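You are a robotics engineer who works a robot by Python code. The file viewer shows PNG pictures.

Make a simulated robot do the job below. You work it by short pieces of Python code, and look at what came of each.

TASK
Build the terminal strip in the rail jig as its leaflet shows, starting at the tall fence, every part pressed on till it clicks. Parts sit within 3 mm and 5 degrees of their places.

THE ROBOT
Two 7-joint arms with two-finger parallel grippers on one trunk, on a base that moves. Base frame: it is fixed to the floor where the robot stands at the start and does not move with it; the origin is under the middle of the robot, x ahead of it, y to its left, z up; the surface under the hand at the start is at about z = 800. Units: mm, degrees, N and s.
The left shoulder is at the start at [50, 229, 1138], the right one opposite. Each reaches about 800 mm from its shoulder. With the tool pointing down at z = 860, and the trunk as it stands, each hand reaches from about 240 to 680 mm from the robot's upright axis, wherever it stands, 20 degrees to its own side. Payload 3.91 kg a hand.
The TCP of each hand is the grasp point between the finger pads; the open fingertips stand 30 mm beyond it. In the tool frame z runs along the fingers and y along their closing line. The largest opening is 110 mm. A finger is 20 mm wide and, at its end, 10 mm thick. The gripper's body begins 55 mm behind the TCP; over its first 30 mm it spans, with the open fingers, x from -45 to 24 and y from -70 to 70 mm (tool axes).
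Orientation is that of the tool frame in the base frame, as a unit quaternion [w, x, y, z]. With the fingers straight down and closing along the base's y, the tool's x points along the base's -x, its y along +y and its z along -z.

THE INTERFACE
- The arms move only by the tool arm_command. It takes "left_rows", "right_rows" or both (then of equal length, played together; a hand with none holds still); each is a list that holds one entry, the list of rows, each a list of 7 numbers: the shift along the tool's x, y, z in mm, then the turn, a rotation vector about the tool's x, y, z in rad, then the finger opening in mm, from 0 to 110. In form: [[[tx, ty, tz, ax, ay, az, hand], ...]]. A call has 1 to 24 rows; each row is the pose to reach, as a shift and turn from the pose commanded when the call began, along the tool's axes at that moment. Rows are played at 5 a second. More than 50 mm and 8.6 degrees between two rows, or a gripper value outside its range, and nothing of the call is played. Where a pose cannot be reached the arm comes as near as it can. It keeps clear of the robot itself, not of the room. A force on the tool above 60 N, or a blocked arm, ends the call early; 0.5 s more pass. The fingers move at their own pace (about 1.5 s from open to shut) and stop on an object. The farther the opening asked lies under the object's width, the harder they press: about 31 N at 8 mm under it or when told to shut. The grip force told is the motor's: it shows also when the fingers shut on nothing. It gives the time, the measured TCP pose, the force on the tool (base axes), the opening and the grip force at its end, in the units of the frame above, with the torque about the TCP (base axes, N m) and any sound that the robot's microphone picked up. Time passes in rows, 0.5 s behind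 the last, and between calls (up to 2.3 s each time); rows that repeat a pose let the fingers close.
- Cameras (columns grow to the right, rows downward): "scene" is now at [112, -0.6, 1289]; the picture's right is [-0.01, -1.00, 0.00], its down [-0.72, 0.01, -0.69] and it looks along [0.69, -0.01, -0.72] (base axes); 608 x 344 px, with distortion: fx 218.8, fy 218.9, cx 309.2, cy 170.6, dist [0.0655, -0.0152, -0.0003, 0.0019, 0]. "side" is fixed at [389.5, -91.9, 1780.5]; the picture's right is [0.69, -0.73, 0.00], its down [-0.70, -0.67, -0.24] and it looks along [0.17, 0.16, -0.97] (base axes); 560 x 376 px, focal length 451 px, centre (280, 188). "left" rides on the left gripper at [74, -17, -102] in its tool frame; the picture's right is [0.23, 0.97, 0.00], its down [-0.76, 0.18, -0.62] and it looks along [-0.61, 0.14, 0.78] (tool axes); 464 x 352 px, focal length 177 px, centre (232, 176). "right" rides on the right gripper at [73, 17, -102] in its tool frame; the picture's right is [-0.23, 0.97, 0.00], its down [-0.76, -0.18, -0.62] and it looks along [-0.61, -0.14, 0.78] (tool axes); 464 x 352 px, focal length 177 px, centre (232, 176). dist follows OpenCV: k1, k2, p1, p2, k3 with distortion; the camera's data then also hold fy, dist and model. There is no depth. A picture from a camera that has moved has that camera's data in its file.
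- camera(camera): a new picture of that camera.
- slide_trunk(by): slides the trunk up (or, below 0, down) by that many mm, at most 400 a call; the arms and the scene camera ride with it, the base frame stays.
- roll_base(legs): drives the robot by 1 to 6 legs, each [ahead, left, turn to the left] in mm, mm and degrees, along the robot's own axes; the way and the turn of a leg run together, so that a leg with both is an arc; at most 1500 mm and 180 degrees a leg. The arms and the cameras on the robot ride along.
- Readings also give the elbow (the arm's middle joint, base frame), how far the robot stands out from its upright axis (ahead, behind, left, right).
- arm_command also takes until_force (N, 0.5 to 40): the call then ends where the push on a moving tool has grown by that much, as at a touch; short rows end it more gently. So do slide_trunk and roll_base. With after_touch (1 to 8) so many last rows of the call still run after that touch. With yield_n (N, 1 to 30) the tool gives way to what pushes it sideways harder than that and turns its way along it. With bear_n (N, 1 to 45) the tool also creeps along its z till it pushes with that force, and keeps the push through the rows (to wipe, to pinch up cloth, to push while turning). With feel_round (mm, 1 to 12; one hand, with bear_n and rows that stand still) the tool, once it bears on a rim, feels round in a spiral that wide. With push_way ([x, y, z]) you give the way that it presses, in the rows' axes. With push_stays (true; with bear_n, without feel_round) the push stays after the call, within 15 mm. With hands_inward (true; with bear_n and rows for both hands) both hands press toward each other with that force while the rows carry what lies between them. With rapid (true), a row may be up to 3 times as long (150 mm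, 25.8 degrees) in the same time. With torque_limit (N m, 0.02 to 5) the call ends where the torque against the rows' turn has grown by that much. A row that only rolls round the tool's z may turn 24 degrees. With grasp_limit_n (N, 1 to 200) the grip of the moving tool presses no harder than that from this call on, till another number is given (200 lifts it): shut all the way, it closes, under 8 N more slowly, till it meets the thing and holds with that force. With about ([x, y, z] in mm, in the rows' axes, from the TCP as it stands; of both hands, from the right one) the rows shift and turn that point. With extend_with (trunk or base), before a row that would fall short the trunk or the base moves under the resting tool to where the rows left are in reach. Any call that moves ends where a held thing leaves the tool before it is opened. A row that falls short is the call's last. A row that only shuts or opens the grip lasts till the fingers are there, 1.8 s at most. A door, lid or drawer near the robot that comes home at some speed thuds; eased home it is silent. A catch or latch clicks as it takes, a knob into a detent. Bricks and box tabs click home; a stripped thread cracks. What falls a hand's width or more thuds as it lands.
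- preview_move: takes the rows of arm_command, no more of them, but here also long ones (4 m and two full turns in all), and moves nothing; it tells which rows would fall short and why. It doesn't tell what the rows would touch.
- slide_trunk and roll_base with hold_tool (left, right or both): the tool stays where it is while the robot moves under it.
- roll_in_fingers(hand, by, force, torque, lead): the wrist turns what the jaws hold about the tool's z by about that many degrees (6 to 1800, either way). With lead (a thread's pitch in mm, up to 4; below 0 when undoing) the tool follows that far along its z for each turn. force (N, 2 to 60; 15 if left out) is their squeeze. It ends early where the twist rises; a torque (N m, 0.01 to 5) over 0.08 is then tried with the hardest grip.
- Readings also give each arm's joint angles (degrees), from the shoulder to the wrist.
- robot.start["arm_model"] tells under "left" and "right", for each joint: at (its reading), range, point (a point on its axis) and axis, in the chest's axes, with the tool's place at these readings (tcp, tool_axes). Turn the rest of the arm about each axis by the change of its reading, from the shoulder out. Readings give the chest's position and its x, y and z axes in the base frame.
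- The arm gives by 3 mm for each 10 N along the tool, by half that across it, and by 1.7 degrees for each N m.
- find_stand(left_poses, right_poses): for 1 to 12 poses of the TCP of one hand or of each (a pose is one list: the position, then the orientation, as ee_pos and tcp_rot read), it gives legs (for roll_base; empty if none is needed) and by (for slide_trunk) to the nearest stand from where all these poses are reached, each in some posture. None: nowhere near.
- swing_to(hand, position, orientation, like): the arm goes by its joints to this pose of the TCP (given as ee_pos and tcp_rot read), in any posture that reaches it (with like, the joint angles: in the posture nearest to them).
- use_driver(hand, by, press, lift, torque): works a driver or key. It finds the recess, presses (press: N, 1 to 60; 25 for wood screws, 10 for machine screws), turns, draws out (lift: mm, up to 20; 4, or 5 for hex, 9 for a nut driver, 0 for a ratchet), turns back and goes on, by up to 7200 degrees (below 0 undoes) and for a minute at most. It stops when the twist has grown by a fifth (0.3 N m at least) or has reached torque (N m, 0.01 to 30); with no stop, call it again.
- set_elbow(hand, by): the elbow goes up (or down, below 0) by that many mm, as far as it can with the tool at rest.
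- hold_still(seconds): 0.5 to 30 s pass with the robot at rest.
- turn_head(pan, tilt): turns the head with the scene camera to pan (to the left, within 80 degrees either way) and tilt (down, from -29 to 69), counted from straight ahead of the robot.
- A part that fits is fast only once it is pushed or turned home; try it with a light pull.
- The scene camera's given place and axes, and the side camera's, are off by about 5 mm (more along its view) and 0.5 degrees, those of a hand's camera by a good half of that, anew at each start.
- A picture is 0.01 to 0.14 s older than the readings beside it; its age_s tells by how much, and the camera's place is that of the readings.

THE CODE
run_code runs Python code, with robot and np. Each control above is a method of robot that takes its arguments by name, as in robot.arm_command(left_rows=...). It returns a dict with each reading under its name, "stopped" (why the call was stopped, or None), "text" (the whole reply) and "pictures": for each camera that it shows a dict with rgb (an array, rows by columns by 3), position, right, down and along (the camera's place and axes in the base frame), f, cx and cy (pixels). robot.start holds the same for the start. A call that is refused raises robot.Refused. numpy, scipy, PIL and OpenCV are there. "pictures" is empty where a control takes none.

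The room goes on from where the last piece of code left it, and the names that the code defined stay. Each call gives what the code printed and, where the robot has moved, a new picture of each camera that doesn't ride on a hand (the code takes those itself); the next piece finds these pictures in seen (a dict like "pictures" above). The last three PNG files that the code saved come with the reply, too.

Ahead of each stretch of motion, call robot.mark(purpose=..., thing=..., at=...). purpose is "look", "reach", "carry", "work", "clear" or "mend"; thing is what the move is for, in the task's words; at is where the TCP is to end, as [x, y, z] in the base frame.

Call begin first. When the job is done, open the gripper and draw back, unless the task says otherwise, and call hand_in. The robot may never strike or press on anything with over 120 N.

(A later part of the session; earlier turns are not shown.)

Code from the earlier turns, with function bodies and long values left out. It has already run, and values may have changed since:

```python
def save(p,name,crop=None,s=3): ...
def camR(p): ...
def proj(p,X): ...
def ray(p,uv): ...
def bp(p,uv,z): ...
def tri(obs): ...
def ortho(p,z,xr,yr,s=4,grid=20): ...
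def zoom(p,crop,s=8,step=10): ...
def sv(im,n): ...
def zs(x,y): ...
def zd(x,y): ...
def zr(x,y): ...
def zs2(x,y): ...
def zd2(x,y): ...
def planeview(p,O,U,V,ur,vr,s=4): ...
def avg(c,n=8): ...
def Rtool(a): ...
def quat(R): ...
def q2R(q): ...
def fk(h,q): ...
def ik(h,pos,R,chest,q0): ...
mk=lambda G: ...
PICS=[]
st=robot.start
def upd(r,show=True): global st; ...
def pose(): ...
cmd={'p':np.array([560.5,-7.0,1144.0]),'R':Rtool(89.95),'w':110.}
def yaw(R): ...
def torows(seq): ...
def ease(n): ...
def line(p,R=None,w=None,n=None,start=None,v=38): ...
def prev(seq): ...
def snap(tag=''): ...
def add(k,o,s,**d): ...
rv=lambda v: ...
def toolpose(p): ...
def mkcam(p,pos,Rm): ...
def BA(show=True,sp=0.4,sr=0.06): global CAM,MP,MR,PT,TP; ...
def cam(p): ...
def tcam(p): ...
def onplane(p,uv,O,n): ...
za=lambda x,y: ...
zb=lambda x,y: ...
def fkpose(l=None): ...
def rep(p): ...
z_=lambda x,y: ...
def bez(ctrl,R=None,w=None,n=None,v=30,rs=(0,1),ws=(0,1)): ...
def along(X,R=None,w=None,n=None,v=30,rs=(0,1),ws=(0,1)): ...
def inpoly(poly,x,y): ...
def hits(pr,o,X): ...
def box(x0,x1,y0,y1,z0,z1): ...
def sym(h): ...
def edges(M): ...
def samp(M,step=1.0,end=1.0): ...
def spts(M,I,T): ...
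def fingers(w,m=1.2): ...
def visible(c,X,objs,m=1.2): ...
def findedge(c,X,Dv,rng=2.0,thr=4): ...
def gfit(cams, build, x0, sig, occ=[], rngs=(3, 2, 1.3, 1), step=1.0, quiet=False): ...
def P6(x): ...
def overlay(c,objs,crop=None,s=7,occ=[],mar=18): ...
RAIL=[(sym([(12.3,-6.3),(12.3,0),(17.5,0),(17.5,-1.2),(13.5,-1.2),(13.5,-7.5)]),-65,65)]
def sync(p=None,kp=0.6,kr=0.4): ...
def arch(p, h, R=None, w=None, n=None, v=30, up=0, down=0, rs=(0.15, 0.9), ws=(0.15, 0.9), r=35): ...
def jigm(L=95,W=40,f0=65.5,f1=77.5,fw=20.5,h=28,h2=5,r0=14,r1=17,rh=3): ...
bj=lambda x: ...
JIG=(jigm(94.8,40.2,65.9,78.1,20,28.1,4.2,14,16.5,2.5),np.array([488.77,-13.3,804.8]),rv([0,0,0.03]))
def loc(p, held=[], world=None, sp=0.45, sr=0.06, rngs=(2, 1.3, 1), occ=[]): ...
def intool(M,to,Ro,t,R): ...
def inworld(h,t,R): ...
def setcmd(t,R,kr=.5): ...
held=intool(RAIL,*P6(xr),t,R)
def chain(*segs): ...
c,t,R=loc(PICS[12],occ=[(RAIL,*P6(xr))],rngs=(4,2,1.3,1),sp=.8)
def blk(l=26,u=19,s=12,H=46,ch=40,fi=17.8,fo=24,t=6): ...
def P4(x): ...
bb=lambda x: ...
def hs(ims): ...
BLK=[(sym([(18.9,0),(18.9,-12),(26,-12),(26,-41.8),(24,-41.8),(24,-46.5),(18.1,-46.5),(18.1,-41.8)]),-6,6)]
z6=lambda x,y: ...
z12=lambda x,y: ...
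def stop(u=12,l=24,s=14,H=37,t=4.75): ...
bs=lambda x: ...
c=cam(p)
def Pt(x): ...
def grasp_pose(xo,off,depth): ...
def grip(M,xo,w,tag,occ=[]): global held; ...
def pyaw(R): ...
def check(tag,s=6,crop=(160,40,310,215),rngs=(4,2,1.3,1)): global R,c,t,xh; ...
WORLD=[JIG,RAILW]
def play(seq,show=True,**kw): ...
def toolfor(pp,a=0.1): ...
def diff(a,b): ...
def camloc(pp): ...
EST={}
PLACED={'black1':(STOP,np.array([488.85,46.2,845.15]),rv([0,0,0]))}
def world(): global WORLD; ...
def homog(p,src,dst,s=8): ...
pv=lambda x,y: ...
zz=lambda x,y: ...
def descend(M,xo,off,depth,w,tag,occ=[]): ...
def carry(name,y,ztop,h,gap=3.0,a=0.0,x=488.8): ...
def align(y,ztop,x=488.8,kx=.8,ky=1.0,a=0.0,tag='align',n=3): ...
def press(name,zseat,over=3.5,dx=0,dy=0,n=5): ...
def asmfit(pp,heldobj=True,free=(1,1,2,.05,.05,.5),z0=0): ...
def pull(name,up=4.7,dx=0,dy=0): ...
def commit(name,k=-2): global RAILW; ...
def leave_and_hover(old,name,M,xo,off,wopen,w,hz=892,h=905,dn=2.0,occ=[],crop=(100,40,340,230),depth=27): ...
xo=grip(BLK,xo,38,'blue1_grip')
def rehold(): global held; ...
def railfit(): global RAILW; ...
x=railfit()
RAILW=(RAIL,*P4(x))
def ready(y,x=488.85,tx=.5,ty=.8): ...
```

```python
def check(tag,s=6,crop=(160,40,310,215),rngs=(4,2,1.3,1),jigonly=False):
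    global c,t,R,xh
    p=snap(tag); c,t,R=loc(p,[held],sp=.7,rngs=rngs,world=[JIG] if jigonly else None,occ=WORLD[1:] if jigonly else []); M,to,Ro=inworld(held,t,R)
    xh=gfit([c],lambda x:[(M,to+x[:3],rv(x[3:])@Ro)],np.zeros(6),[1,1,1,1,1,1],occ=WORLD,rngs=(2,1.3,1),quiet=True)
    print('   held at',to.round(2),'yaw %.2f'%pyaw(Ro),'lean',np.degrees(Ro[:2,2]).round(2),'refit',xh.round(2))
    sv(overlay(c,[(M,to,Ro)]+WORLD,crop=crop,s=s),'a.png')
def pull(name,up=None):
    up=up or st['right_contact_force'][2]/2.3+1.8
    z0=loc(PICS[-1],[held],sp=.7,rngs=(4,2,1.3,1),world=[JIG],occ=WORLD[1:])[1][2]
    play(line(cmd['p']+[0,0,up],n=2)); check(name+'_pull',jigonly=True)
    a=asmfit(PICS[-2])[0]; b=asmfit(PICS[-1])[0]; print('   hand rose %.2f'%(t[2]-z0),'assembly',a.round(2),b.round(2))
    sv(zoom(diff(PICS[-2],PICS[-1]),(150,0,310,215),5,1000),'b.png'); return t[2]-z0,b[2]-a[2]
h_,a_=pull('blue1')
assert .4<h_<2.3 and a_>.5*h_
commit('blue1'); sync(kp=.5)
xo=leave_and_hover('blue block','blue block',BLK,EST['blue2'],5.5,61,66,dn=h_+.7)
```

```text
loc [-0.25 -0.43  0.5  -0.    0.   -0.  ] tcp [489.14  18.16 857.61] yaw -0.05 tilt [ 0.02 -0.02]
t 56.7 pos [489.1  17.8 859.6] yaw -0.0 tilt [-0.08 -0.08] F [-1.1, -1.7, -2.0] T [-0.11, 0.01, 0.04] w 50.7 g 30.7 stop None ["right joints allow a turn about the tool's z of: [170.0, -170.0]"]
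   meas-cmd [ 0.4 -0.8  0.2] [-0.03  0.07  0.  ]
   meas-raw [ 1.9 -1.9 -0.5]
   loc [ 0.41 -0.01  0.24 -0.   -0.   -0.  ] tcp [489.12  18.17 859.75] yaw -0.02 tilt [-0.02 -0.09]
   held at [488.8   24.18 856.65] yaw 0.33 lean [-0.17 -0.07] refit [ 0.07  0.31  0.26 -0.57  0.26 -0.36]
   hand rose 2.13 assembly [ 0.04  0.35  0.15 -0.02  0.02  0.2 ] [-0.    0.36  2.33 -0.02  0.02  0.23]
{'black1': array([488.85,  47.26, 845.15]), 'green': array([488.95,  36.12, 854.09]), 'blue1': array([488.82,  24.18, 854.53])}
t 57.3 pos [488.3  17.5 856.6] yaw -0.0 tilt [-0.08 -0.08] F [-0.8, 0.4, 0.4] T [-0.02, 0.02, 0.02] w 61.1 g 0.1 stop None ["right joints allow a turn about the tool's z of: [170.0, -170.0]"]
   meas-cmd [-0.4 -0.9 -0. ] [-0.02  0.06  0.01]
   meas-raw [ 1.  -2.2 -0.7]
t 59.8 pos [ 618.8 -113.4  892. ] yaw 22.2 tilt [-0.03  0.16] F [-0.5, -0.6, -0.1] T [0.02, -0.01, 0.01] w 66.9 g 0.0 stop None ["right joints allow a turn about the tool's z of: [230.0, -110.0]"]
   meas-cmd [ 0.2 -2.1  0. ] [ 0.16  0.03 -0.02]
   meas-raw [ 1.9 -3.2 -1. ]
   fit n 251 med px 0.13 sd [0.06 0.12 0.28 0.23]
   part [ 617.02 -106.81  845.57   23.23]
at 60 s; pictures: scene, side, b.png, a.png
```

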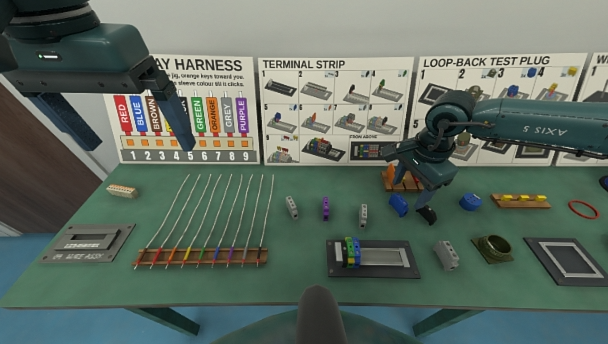

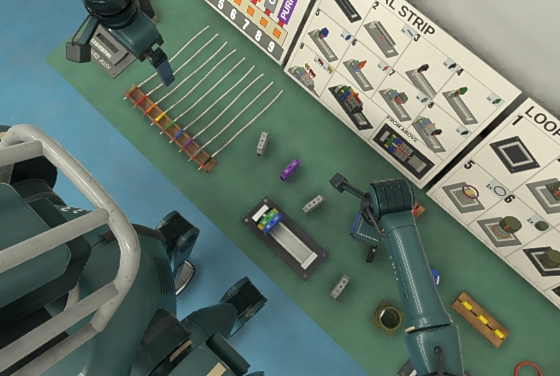

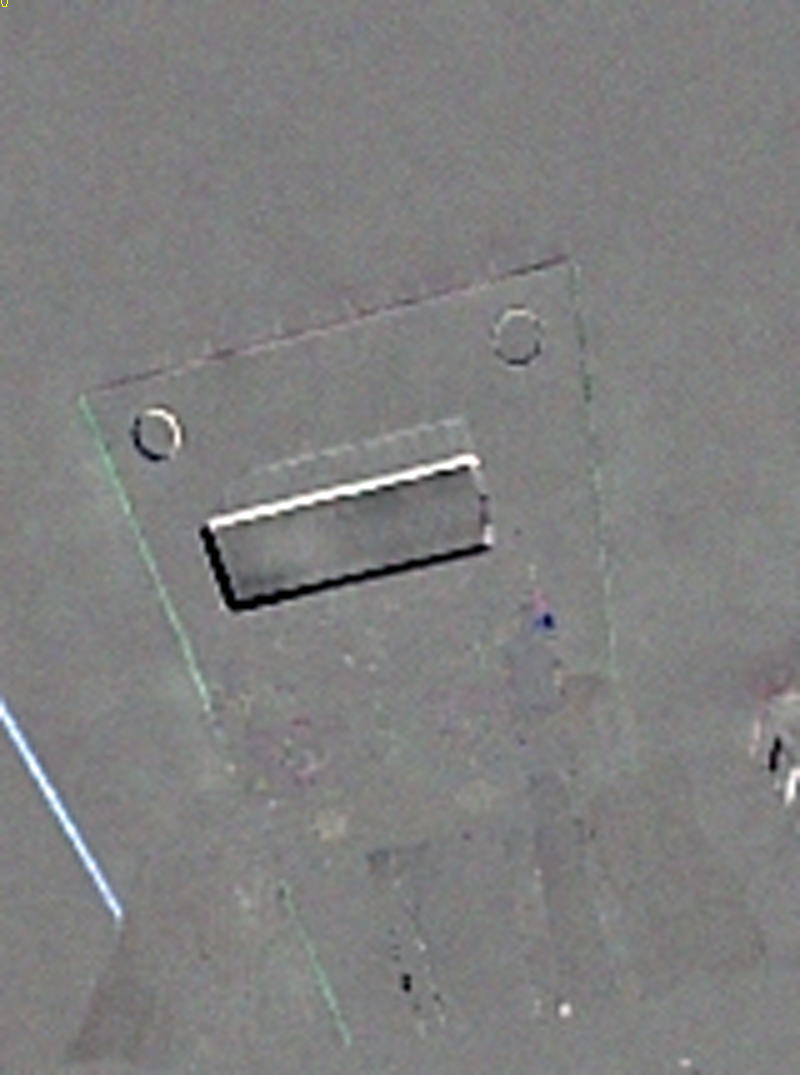

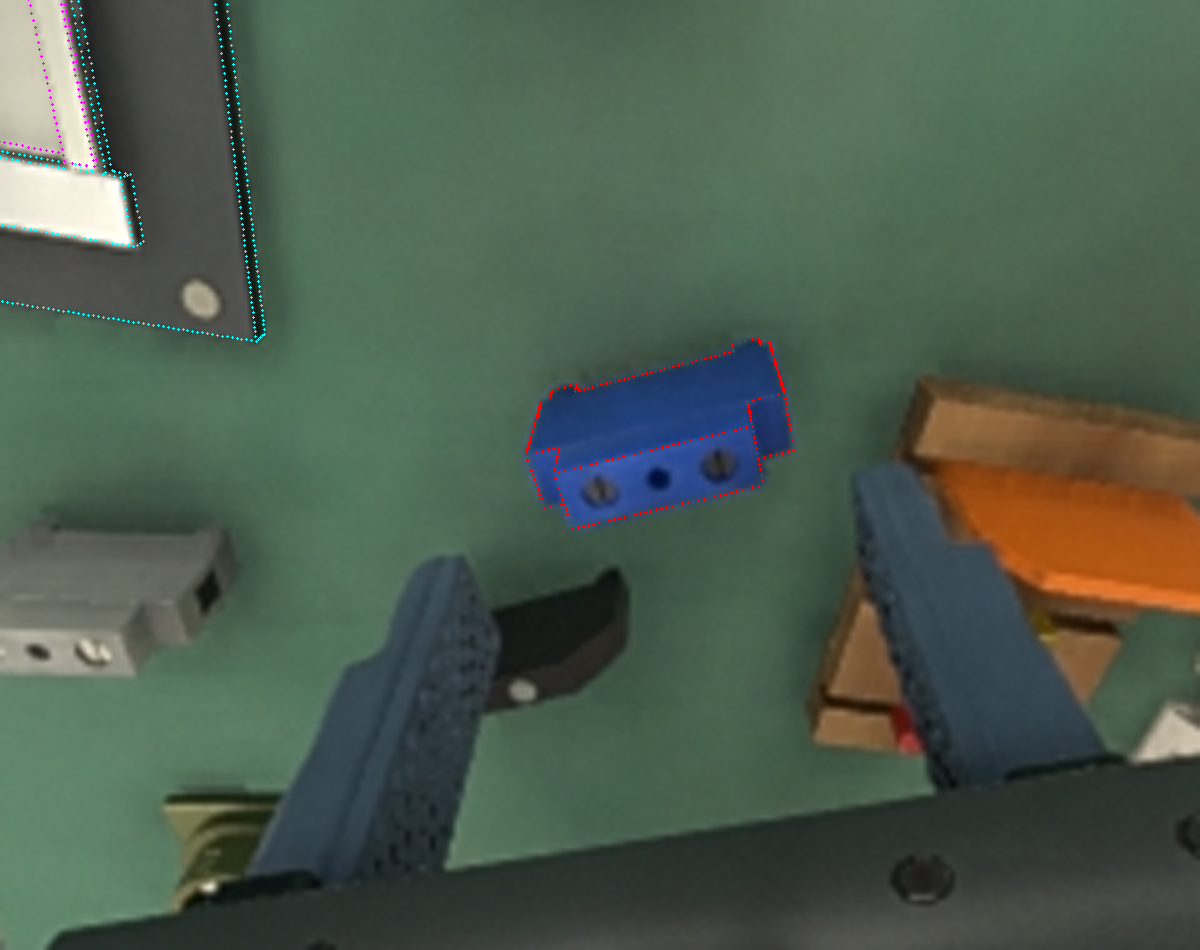

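```python
def carry(name,y,ztop,h,gap=3.0,a=0.0,x=488.8):
    sync(kp=.5,kr=.3); g,Rg=toolfor([x,y-gap,ztop],a)
    robot.mark(purpose='carry',thing=name,at=[float(g[0]),float(g[1]+gap),float(g[2]-9)])
    seq=arch(g,h,Rg,up=max(5,h-25-cmd['p'][2]),down=max(5,h-14-g[2]),v=24,n=9); play(seq)
    check(name+'_over',jigonly=True); rehold(); x,o=asmfit(PICS[-1],free=(1,1,2,.5,.05,.5)); print('   assembly',x.round(2)); 
def reasm():
    global RAILW
    x,objs=asmfit(PICS[-1],free=(1,1,.01,.01,.01,.3)); RAILW=objs[0]
    for n,o in zip(list(PLACED),objs[1:]): PLACED[n]=o
    world(); print('  ',{n:o[1].round(2) for n,o in PLACED.items()})
xo=descend(BLK,xo,5.5,27,61,'blue2_down')
xo=grip(BLK,xo,38,'blue2_grip'); assert 48<st['right_grip_width']<54
carry('blue block',11.95,863,920)
```

```text
t 61.2 pos [ 619.3 -111.1  848.9] yaw 23.3 tilt [-0.19  0.13] F [-0.6, -0.1, -0.2] T [-0.04, -0.01, -0.02] w 62.5 g 0.0 stop None ["right joints allow a turn about the tool's z of: [230.0, -110.0]"]
   meas-cmd [0.1 0.8 0.3] [0.13 0.19 0.03]
   meas-raw [ 1.9 -1.5 -0.3]
   fit n 250 med px 0.14 sd [0.05 0.12 0.2  0.24]
   part [ 617.23 -106.06  845.62   23.4 ] in tool [ 5.1  -0.11  2.91] dyaw 0.14
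   edge support 0.99
t 62.0 pos [ 618.8 -111.   848.9] yaw 23.3 tilt [0.16 0.03] F [-0.2, 0.2, 0.2] T [-0.02, 0.0, 0.03] w 50.9 g 30.9 stop None ['right_mean force: [-0.25, -0.09, 0.14]', "right joints allow a turn about the tool's z of: [230.0, -110.0]"]
   meas-cmd [-0.4  0.9  0.3] [ 0.03 -0.16  0.03]
   meas-raw [ 1.4 -1.4 -0.3]
   fit n 194 med px 0.13 sd [0.06 0.14 0.23 0.26]
   part [ 616.37 -106.95  845.64   23.32] in tool [ 4.49 -0.17  2.93] dyaw 0.11
t 64.8 pos [488.3   3.7 865.3] yaw 0.0 tilt [ 0.24 -0.24] F [-0.2, 0.1, -0.7] T [0.0, 0.01, -0.02] w 50.9 g 30.8 stop None ["right joints allow a turn about the tool's z of: [170.0, -170.0]"]
   meas-cmd [-0.7 -0.8 -0.6] [-0.24 -0.24 -0.  ]
   meas-raw [ 0.5 -2.8 -0.9]
   loc [ 0.37  0.09  0.6   0.   -0.   -0.01] tcp [488.36   4.2  865.81] yaw -0.03 tilt [ 0.22 -0.22]
   held at [488.2    8.67 862.86] yaw 0.07 lean [-0.07  0.15] refit [ 0.02  0.27  0.2   0.19  0.51 -0.32]
   rehold [-0.04  0.16  0.    0.    0.   -0.02]
   assembly [ 0.3   0.15  0.7   0.06  0.03 -0.02]
at 65 s; pictures: scene, side, b.png, a.png
```

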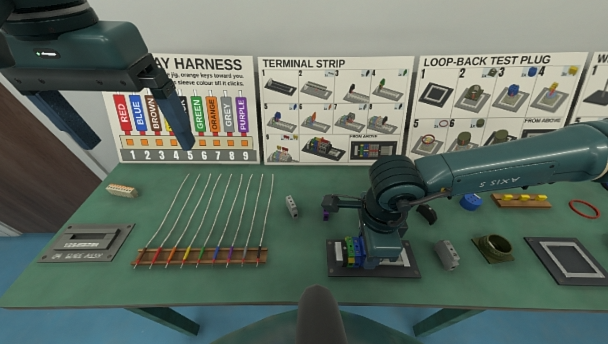

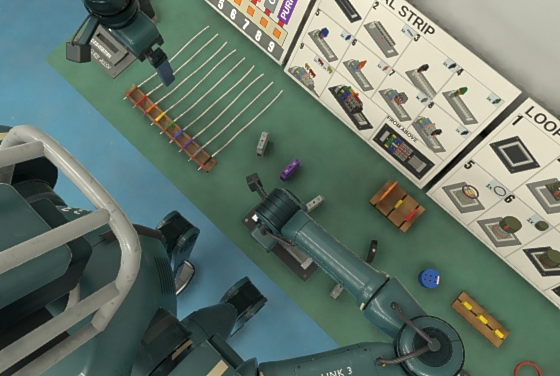

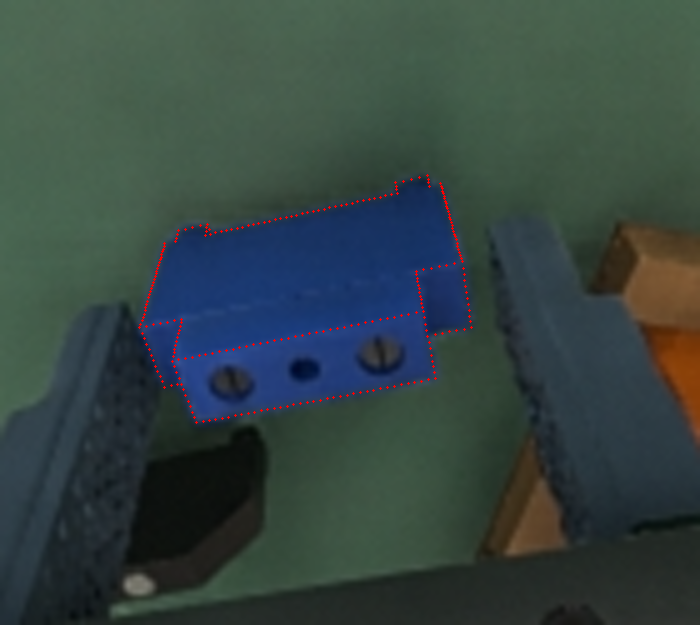

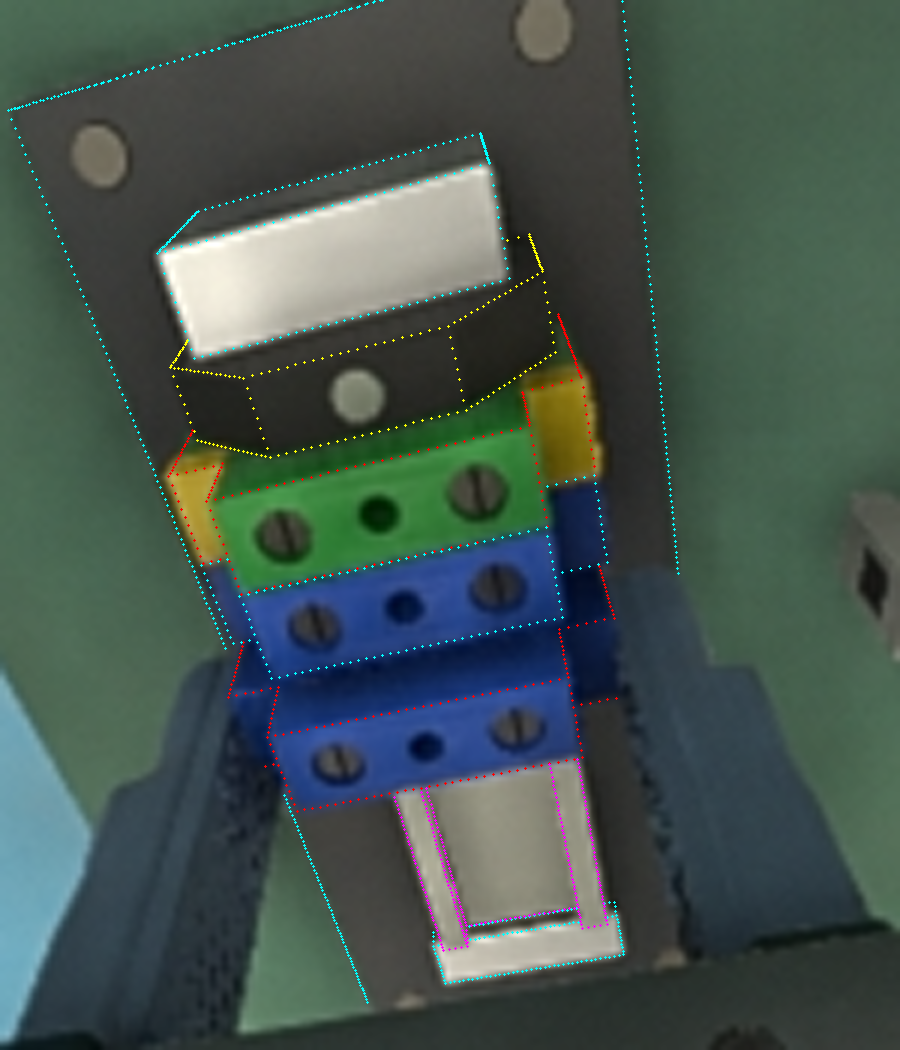

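```python
reasm(); x=railfit(); RAILW=(RAIL,*P4(x)); world()
c,t,R=loc(PICS[-1],[held],sp=.7,rngs=(4,2,1.3,1))
X0=PLACED['blue1'][1][0]; Y0=PLACED['blue1'][1][1]-12.2; print(X0,Y0)
align(Y0-.4,860.8,x=X0); ready(Y0,X0,ty=.6)
press('blue block',854.4,over=3.7)
```

```text
{'black1': array([489.08,  47.16, 845.15]), 'green': array([489.17,  36.02, 854.09]), 'blue1': array([489.03,  24.07, 854.53])}
   fit n 242 med px 0.19 sd [0.17 0.18 0.05 0.22]
   rail [489.38 -12.42 813.02  -0.29]
   loc [ 0.36  0.06  0.52  0.   -0.   -0.01] tcp [488.34   4.17 865.73] yaw -0.03 tilt [ 0.22 -0.22]
489.03408608924235 11.873713182910624
t 65.8 pos [489.3   6.3 863.9] yaw 0.0 tilt [ 0.16 -0.32] F [0.6, -1.5, 0.1] T [-0.04, -0.02, 0.02] w 50.9 g 31.1 stop None ["right joints allow a turn about the tool's z of: [170.0, -170.0]"]
   meas-cmd [-0.4 -0.8 -0. ] [-0.43 -0.27 -0.02]
   meas-raw [ 0.8 -2.9 -0.3]
   loc [ 0.27  0.85  0.23  0.01 -0.    0.01] tcp [489.48   7.66 864.46] yaw 0.03 tilt [ 0.16 -0.31]
   held at [489.28  12.28 861.51] yaw 0.11 lean [-0.01  0.25] refit [ 0.19  0.21  0.38  0.55 -0.13  0.04]
t 66.9 pos [489.    7.4 857. ] yaw 0.1 tilt [ 0.16 -0.16] F [-2.1, -5.8, 10.8] T [-0.19, 0.08, 0.04] w 50.9 g 30.9 stop None ["right joints allow a turn about the tool's z of: [170.0, -170.0]", 'heard: snap']
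   meas-cmd [-0.7  0.3  3.9] [-0.27 -0.27  0.07]
   meas-raw [ 0.5 -1.8  3.6]
   loc [ 0.3  -0.44  0.66  0.   -0.    0.  ] tcp [489.46   7.33 857.76] yaw 0.12 tilt [ 0.15 -0.12]
   held at [489.24  11.97 854.83] yaw 0.20 lean [0.   0.05] refit [ 0.08 -0.14  0.22  1.73  0.26 -0.11]
at 67 s; pictures: scene, side, a.png
```

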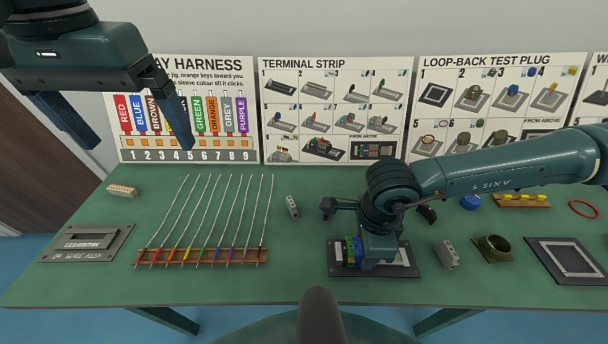

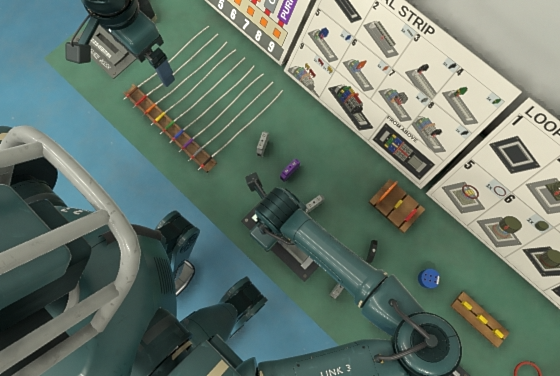

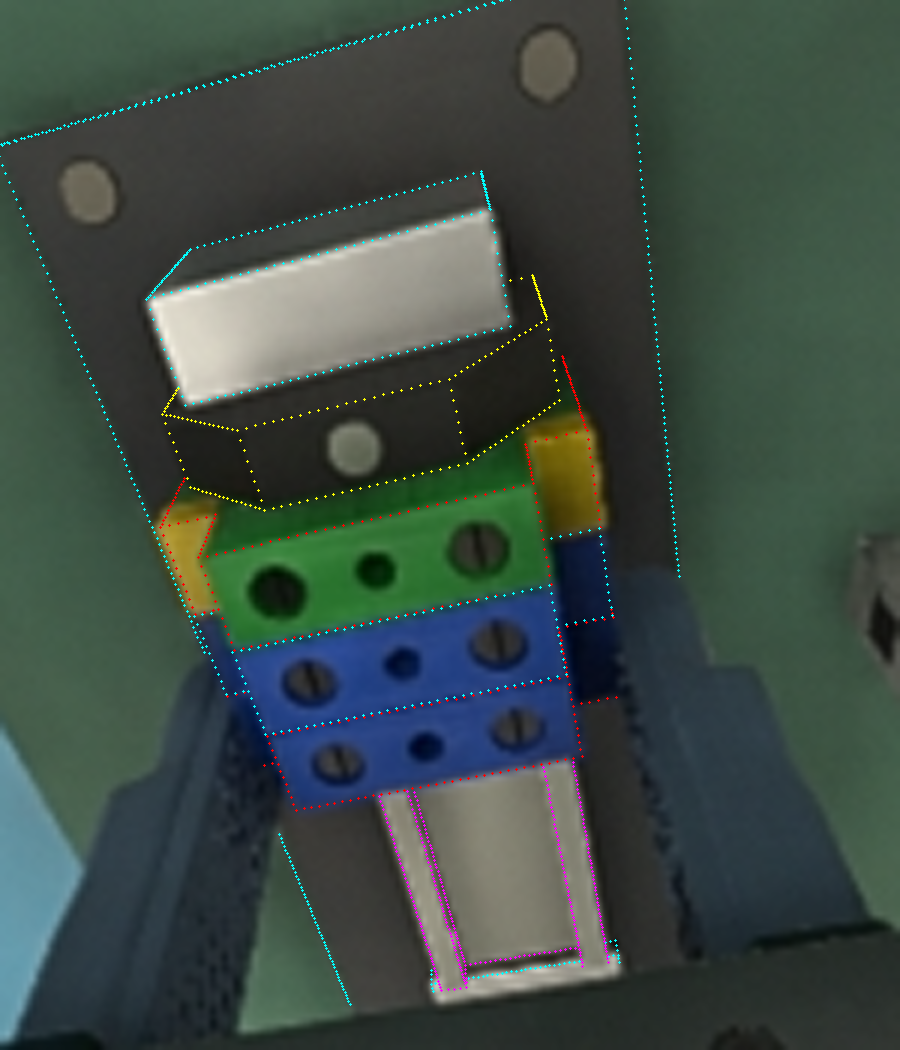

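```python
def pull(name,up=None):
    F=st['right_contact_force']; up=up or F[2]/2.3+1.4; dy=min(0,(F[1]+.15*F[2])/7)
    z0=loc(PICS[-1],[held],sp=.7,rngs=(4,2,1.3,1),world=[JIG],occ=WORLD[1:])[1][2]
    play(line(cmd['p']+[0,dy,up],n=2)); check(name+'_pull',jigonly=True)
    a=asmfit(PICS[-2])[0]; b=asmfit(PICS[-1])[0]; print('   hand rose %.2f'%(t[2]-z0),'assembly',a.round(2),b.round(2))
    sv(zoom(diff(PICS[-2],PICS[-1]),(150,0,310,215),4,1000),'b.png'); return t[2]-z0,b[2]-a[2]
h_,a_=pull('blue2')
byt=lambda s:[p for p in PICS if p['tag']==s]
pb=byt('blue block_hover')[-1]; pg=byt('green block_hover')[-1]; pd=byt('blue2_down')[-1]; pgd=byt('green_down')[-1]
sv(hs([zoom(pb,(255,105,400,200),6,1000),zoom(pd,(265,120,420,215),6,1000)]),'a.png')
sv(hs([zoom(pg,(310,0,464,130),6,1000),zoom(pgd,(330,0,464,130),6,1000)]),'c.png')
```

```text
loc [ 0.26 -0.43  0.66 -0.    0.   -0.01] tcp [489.41   7.35 857.76] yaw 0.11 tilt [ 0.14 -0.12]
t 67.6 pos [489.2   6.3 858.3] yaw 0.1 tilt [ 0.16 -0.16] F [-0.3, -3.1, -2.2] T [-0.18, 0.01, 0.0] w 50.9 g 30.9 stop None ["right joints allow a turn about the tool's z of: [170.0, -170.0]"]
   meas-cmd [-0.5 -0.2 -0.9] [-0.27 -0.27  0.07]
   meas-raw [ 0.7 -2.3 -1.2]
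   loc [ 0.34  0.64  0.4   0.   -0.   -0.01] tcp [489.34   7.3  858.67] yaw 0.07 tilt [ 0.12 -0.13]
   held at [489.14  11.94 855.73] yaw 0.15 lean [0.03 0.07] refit [ 0.03 -0.21  0.06  1.65  0.25 -0.18]
   hand rose 0.90 assembly [ 0.11  0.19  0.36  0.    0.03 -0.13] [ 0.06  0.2   1.29  0.03  0.04 -0.16]
at 68 s; pictures: scene, side, b.png, a.png, c.png
```

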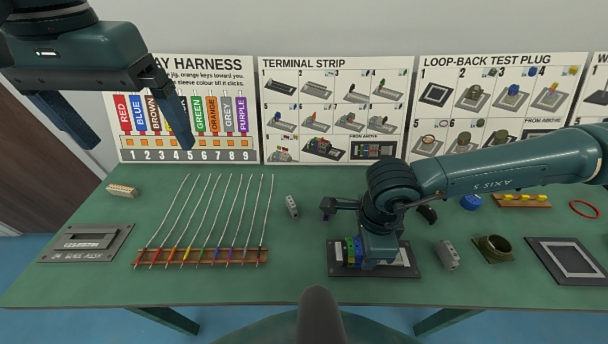

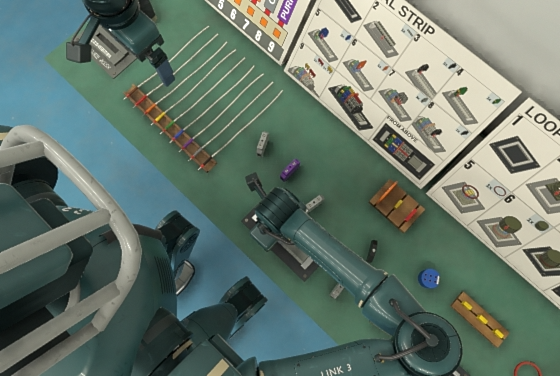

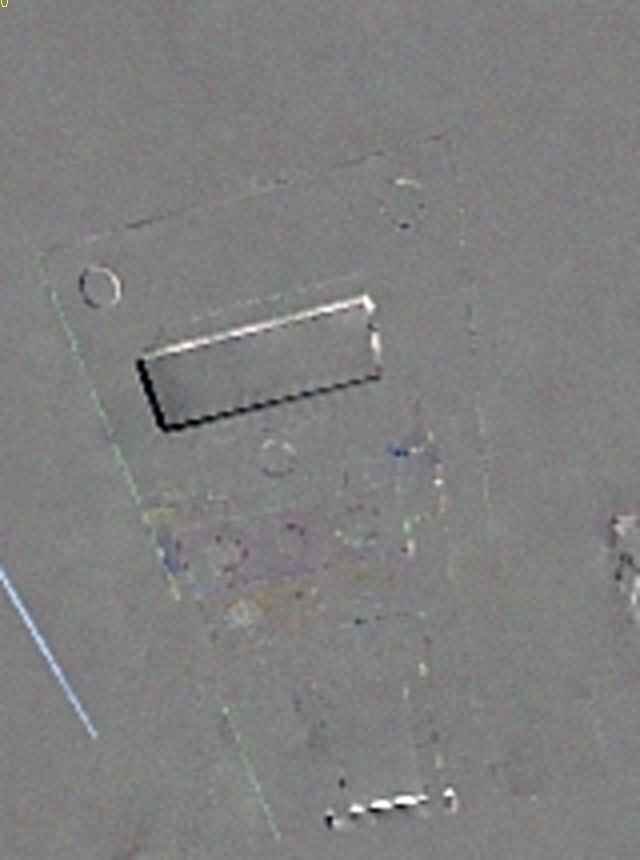

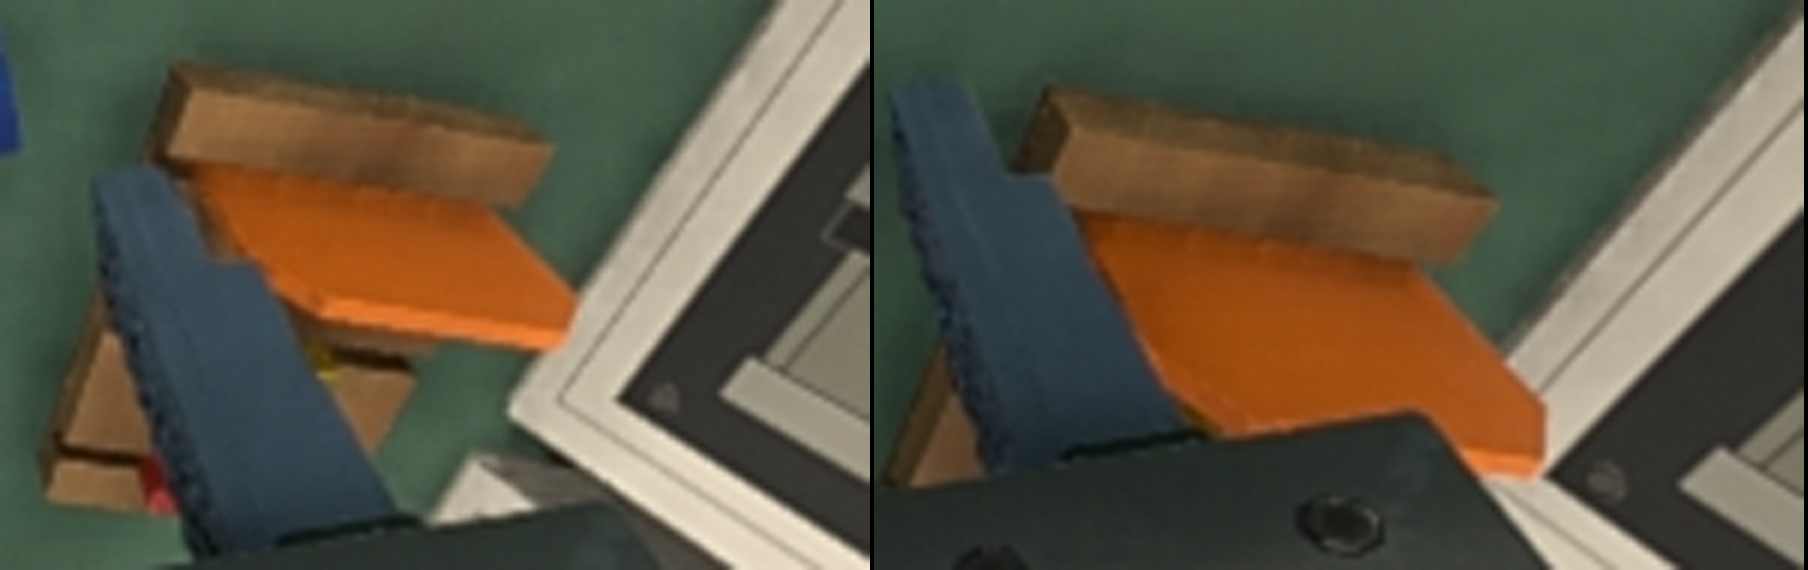

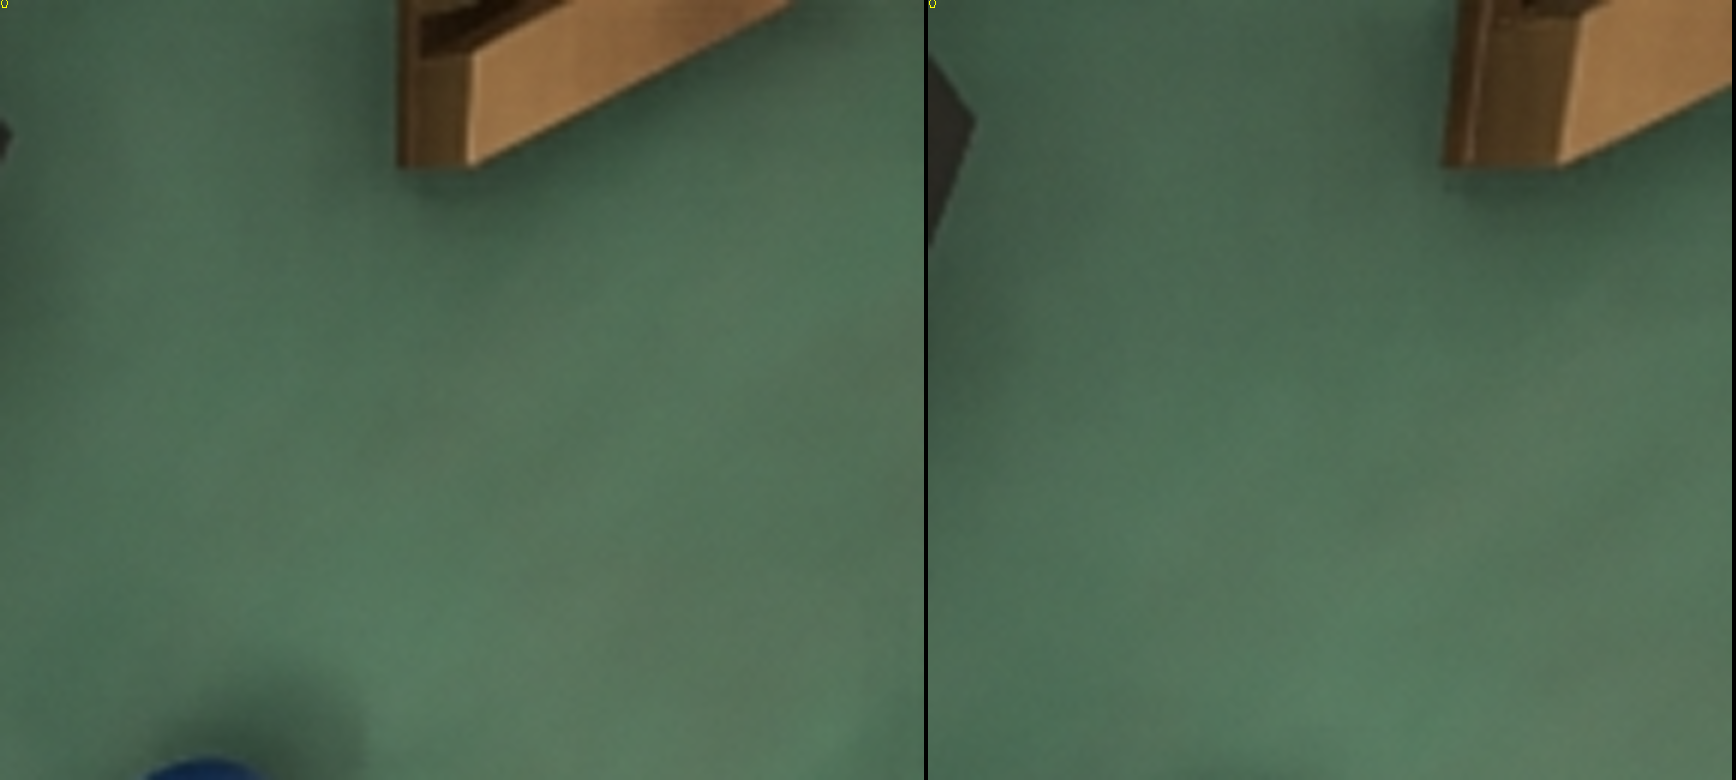

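```python
cb,cd=cam(pb),cam(pd)
zb_=lambda x,y:np.array([255+x/6,105+y/6]); zd_=lambda x,y:np.array([265+(x-874)/6,120+y/6]); z1=lambda x,y:np.array([125+x/8,y/8]); zS=lambda x,y:np.array([275+x/7,160+y/7])
print('holder NL',tri([(cb,zb_(188,84)),(cd,zd_(1072,124)),(CAM[1],z1(686,1088))]))
print('holder FL',tri([(cb,zb_(553,146)),(cd,zd_(1497,200)),(CAM[1],z1(742,1255))]))
print('holder NR',tri([(cb,zb_(45,497)),(cam(pg),np.array([310+469/6,166/6])),(CAM[1],z1(406,1153))]))
O=np.array([709,-104.8,850])
for xy in [(200,165),(490,205),(580,298),(572,322),(325,297),(268,262)]: print(xy,onplane(cb,zb_(*xy),O,np.array([0,1,0])).round(1))
def plate(u=21,l=29,s=8,H=57,t=1.5): return [(sym([(u,0),(l,-s),(l,-H+5),(24,-H+5),(24,-H),(18.1,-H),(18.1,-H+5)]),-t,t)]
HOLD=([box(-36,36,-51,51,-16,0)],np.array([709.5,-141,815.]),np.eye(3))
bo=lambda x:[(plate(x[4],x[5],x[6],57,x[7]),*P4(x))]
xo_=gfit([cb,cd,CAM[6],CAM[1],CAM[0]],bo,[709.5,-106.3,859,0,21,29,8,1.5],[3,2,3,2,3,3,3,.5],occ=[HOLD],rngs=(4,3,2,1.3,1)); print(xo_.round(2))
sv(hs([overlay(k,bo(xo_)+[HOLD],s=6,mar=6) for k in (cb,cd,CAM[6])]),'a.png')
```

```text
holder NL (array([672.56112253, -91.79410417, 816.35181161]), [array([ 0.2, -0.7]), array([-0.8,  0.3]), array([-0. ,  0.2])])
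holder FL (array([736.46731194, -90.22800463, 821.67468224]), [array([-0.7, -1.1]), array([0.1, 0.8]), array([-0. ,  0.3])])
holder NR (array([ 674.45357162, -193.18902561,  813.55532143]), [array([0., 0.]), array([0.5, 0.1]), array([ 0. , -0.1])])
(200, 165) [ 678.1 -104.8  821. ]
(490, 205) [ 735.1 -104.8  818.5]
(580, 298) [ 734.3 -104.8  851.7]
(572, 322) [ 728.  -104.8  860.5]
(325, 297) [ 686.4 -104.8  864. ]
(268, 262) [ 680.2 -104.8  855.4]
   fit n 651 med px 0.20 sd [0.22 0.12 0.27 0.22 0.24 0.21 0.52 0.05]
[ 708.07 -107.88  861.4     0.22   19.48   28.69   12.02    1.97]
at 68 s; pictures: a.png
```

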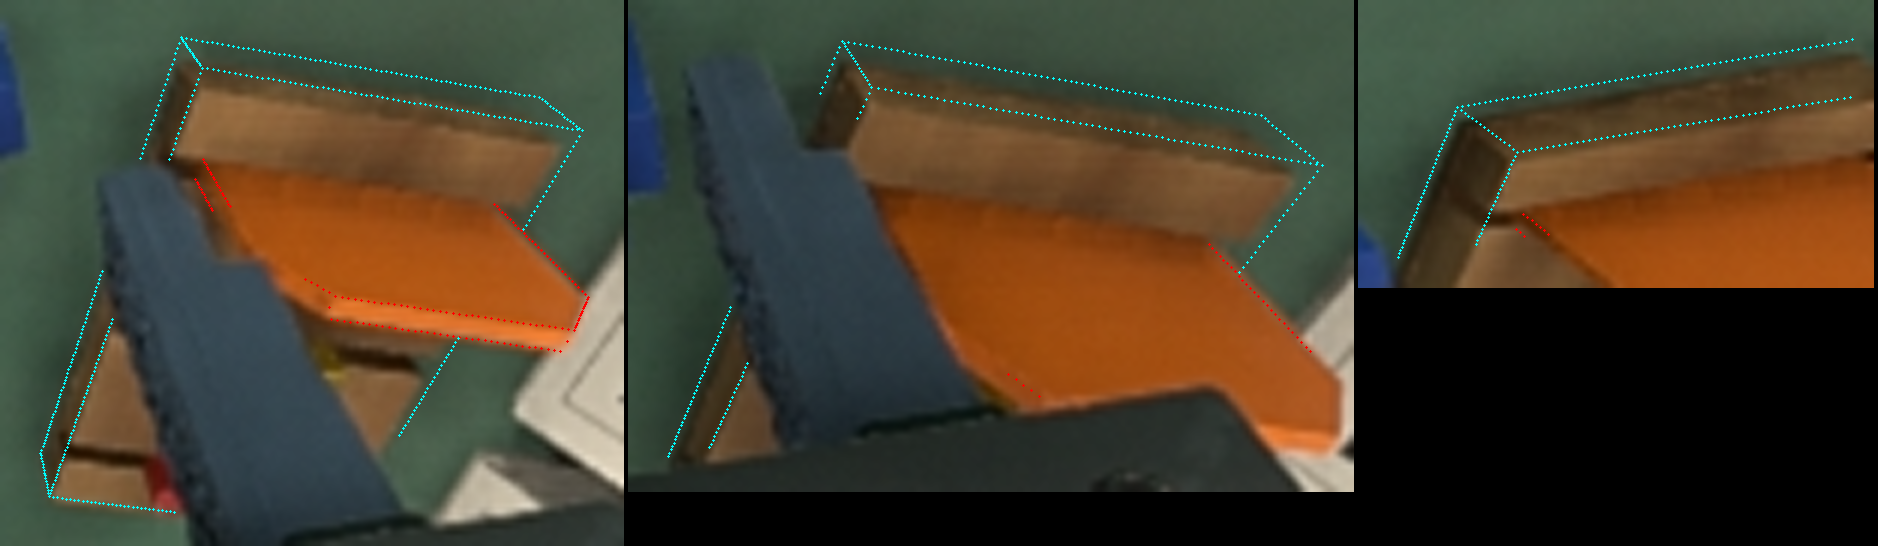

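```python
commit('blue2'); sync(kp=.4)
HOLD=([box(-35,35,-50,50,-16,0)],np.array([708.3,-143,815.]),np.eye(3))
PLATE=plate(20,28.5,10,57,1.7)
xo=leave_and_hover('blue block','orange plate',PLATE,np.array([708,-107.8,861,0]),0,61,72,hz=908,h=915,dn=h_+.9,occ=[HOLD],depth=30)
sv(zoom(PICS[-1],(190,100,310,205),10,1000),'b.png')
```

```text
{'black1': array([489.14,  47.2 , 845.15]), 'green': array([489.2 ,  36.06, 854.09]), 'blue1': array([489.04,  24.12, 854.53]), 'blue2': array([489.2 ,  11.98, 854.83])}
t 68.4 pos [488.9   8.7 857.6] yaw 0.1 tilt [ 0.24 -0.08] F [0.3, 0.6, -0.9] T [0.0, 0.03, 0.0] w 61.0 g 0.1 stop None ["right joints allow a turn about the tool's z of: [170.0, -170.0]"]
   meas-cmd [-0.5  2.1  0.6] [-0.09 -0.26  0.04]
   meas-raw [ 0.4  0.1 -0.1]
t 71.2 pos [ 710.1 -108.5  908.5] yaw 0.2 tilt [0.08 0.24] F [0.6, -0.6, 0.1] T [0.01, -0.02, -0.03] w 70.5 g 0.1 stop None ["right joints allow a turn about the tool's z of: [220.0, -120.0]"]
   meas-cmd [ 2.1 -0.7  0.5] [ 0.24 -0.08  0.16]
   meas-raw [ 3.2 -2.3 -0.1]
   fit n 198 med px 0.16 sd [0.08 0.15 0.3  0.23]
   part [ 709.28 -107.9   861.45   -0.52]
at 71 s; pictures: scene, side, a.png, b.png
```

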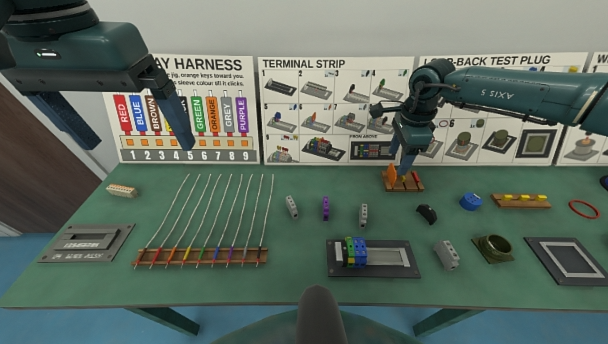

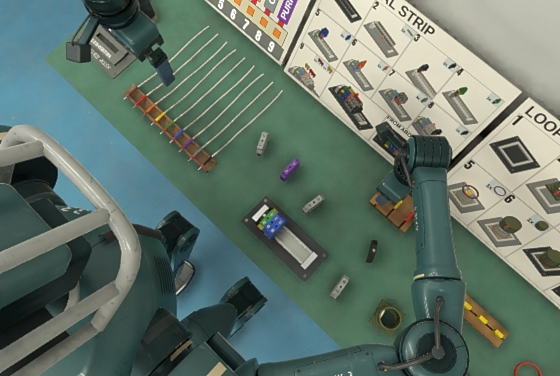

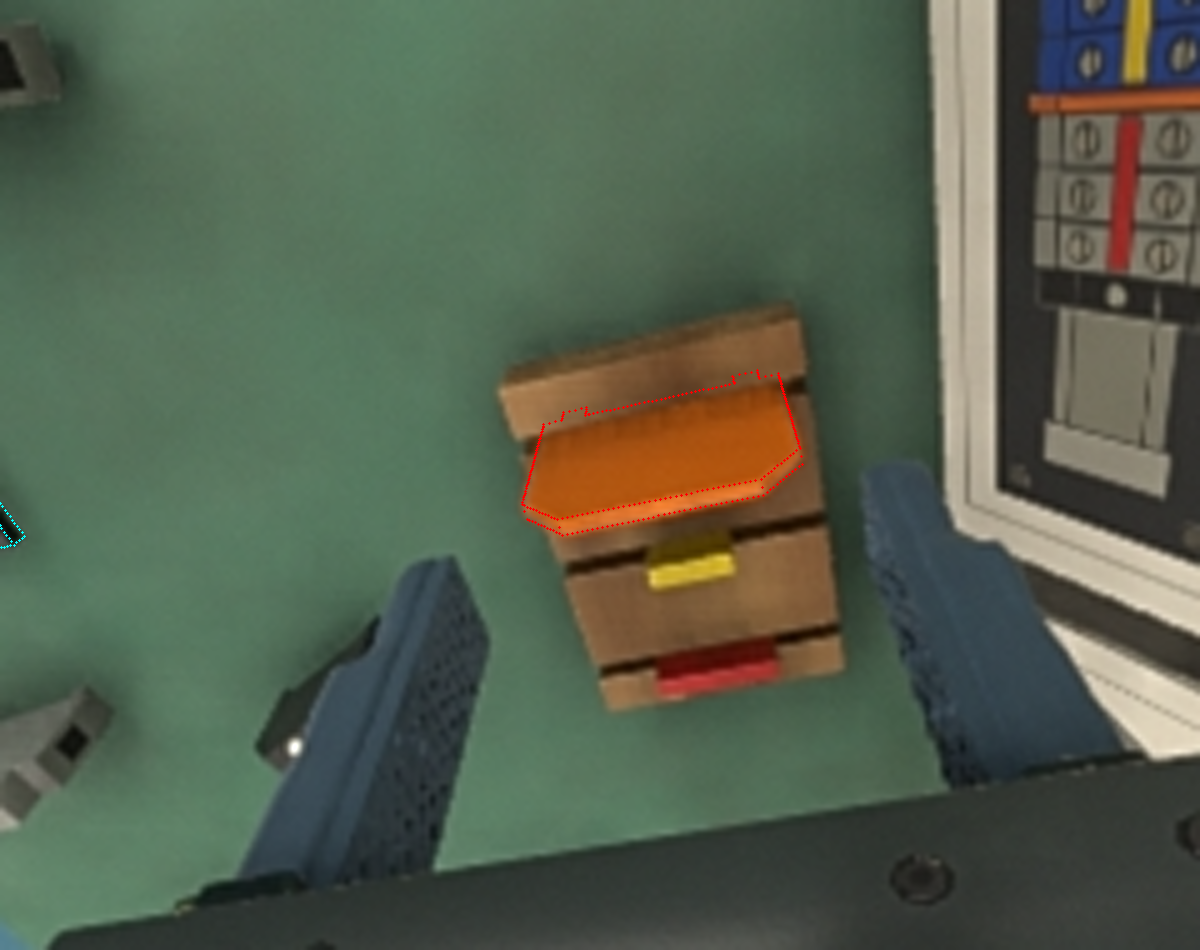

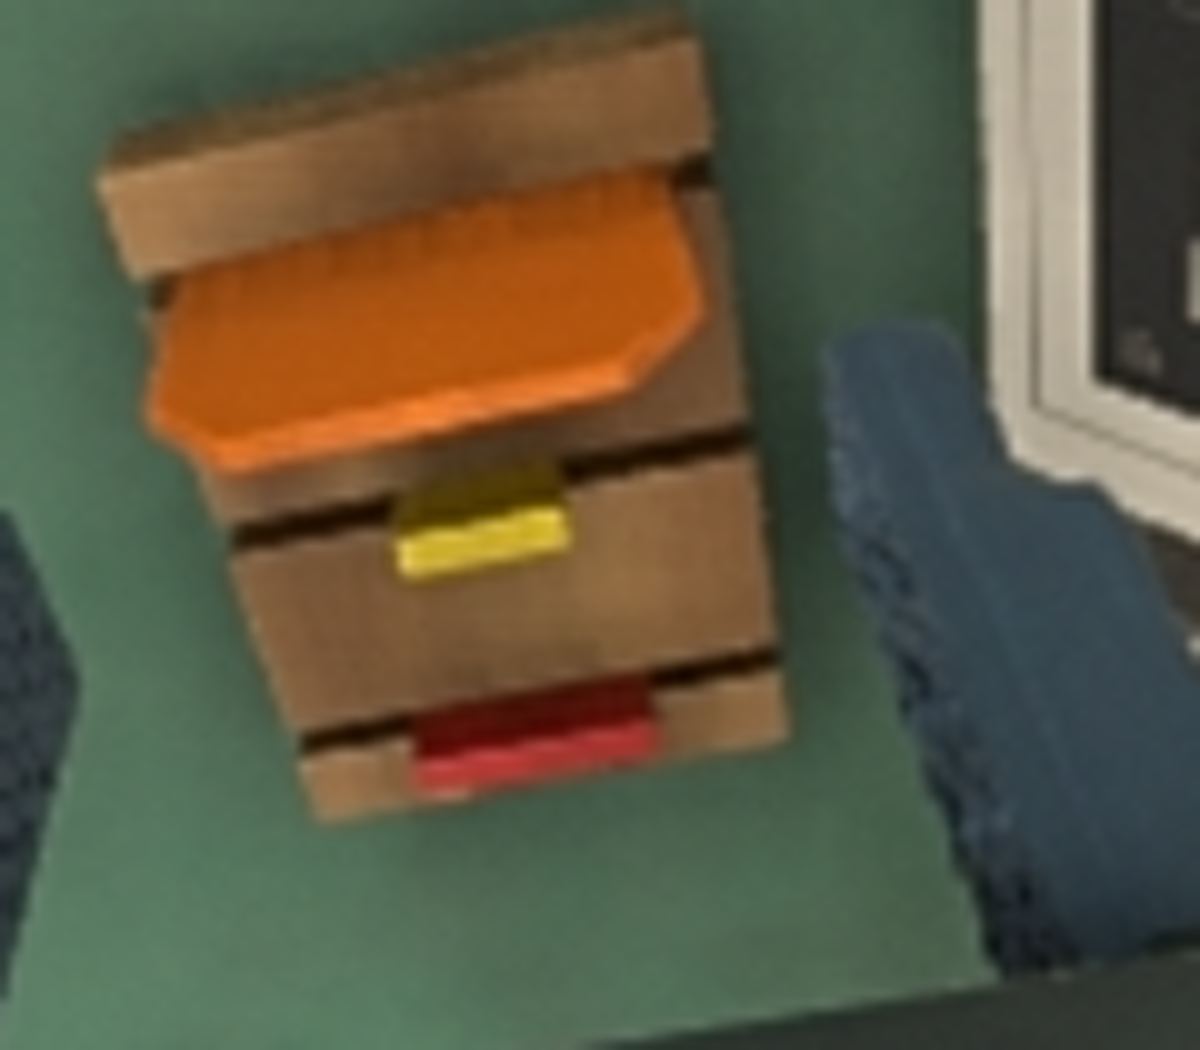

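```python
ph=PICS[-1]; chv=cam(ph)
def holder(a=34,b=51,s=2,pitch=36): return [box(-a,a,pitch+s,b,-16,0),box(-a,a,s,pitch-s,-16,0),box(-a,a,-pitch+s,-s,-16,0),box(-a,a,-b,-pitch-s,-16,0)]
bh=lambda x:[(holder(*x[4:]),*P4(x))]
xhd=gfit([chv,cb,cd,cam(pg),cam(pgd),CAM[6]],bh,[708.8,-143.5,815,0,34,51,2,36],[3,3,3,1,2,2,1,1],occ=[(PLATE,*P4(xo))],rngs=(4,3,2,1.3,1),step=2); print(xhd.round(2))
HOLD=bh(xhd)[0]
cs=[loc(k,world=[HOLD],occ=[(PLATE,*P4(xo))],rngs=(3,2,1.3,1))[0] for k in (ph,pb,pd)]
bo=lambda x:[(plate(x[6],x[7],x[8],57,x[9]),*Pt(x))]
xo_=gfit(cs,bo,[709,-107.9,861.4,0,0,0,20,28.5,10,1.6],[3,2,3,2,3,.05,3,3,3,.5],occ=[HOLD],rngs=(3,2,1.3,1)); print(xo_.round(2))
def jump(l,t=2.5,h=12): return [box(-l,l,-t,t,-h,0)]
bj2=lambda x:[(jump(x[8],x[10],x[11]),*P4(x[:4])),(jump(x[9],x[10],x[11]),*P4(x[4:8]))]
xjp=gfit([cs[0],CAM[6],CAM[1]],bj2,[709,-143.5,826,0,709,-179.5,826,0,11.5,17.5,2.7,11],[3,1,3,1]*2+[2,2,1,3],occ=[HOLD]+bo(xo_),rngs=(3,2,1.3,1)); print(xjp.round(2))
sv(hs([overlay(k,bo(xo_)+[HOLD]+bj2(xjp),s=8,mar=6) for k in cs[:2]]),'a.png')
sv(zoom(ph,(275,0,400,165),8,1000),'b.png')
```

```text
fit n 1002 med px 0.18 sd [0.06 0.05 0.1  0.06 0.05 0.04 0.06 0.06]
[ 709.07 -143.29  814.43   -0.04   34.77   49.58    2.18   35.16]
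   loc [ 0.05  0.06 -0.05  0.   -0.   -0.  ] tcp [ 709.85 -108.75  908.68] yaw 0.16 tilt [0.06 0.18]
   loc [ 0.07  0.19 -0.07  0.01  0.    0.  ] tcp [ 618.96 -113.12  892.55] yaw 22.17 tilt [-0.03  0.12]
   loc [-0.09 -0.51  0.18 -0.   -0.   -0.02] tcp [ 619.27 -111.21  848.69] yaw 23.24 tilt [-0.17  0.11]
   fit n 390 med px 0.12 sd [0.07 0.14 0.29 0.14 0.28 0.05 0.22 0.08 0.4  0.04]
[ 709.   -108.75  859.6     0.09    0.38    0.     20.17   29.09   11.8
    1.86]
   fit n 468 med px 0.12 sd [0.14 0.28 0.52 0.69 0.15 0.28 0.41 0.45 0.14 0.15 0.07 0.25]
[ 709.04 -142.59  828.43   -0.28  709.47 -178.18  827.74    0.05   10.57
   16.57    3.15   11.89]
at 71 s; pictures: a.png, b.png
```

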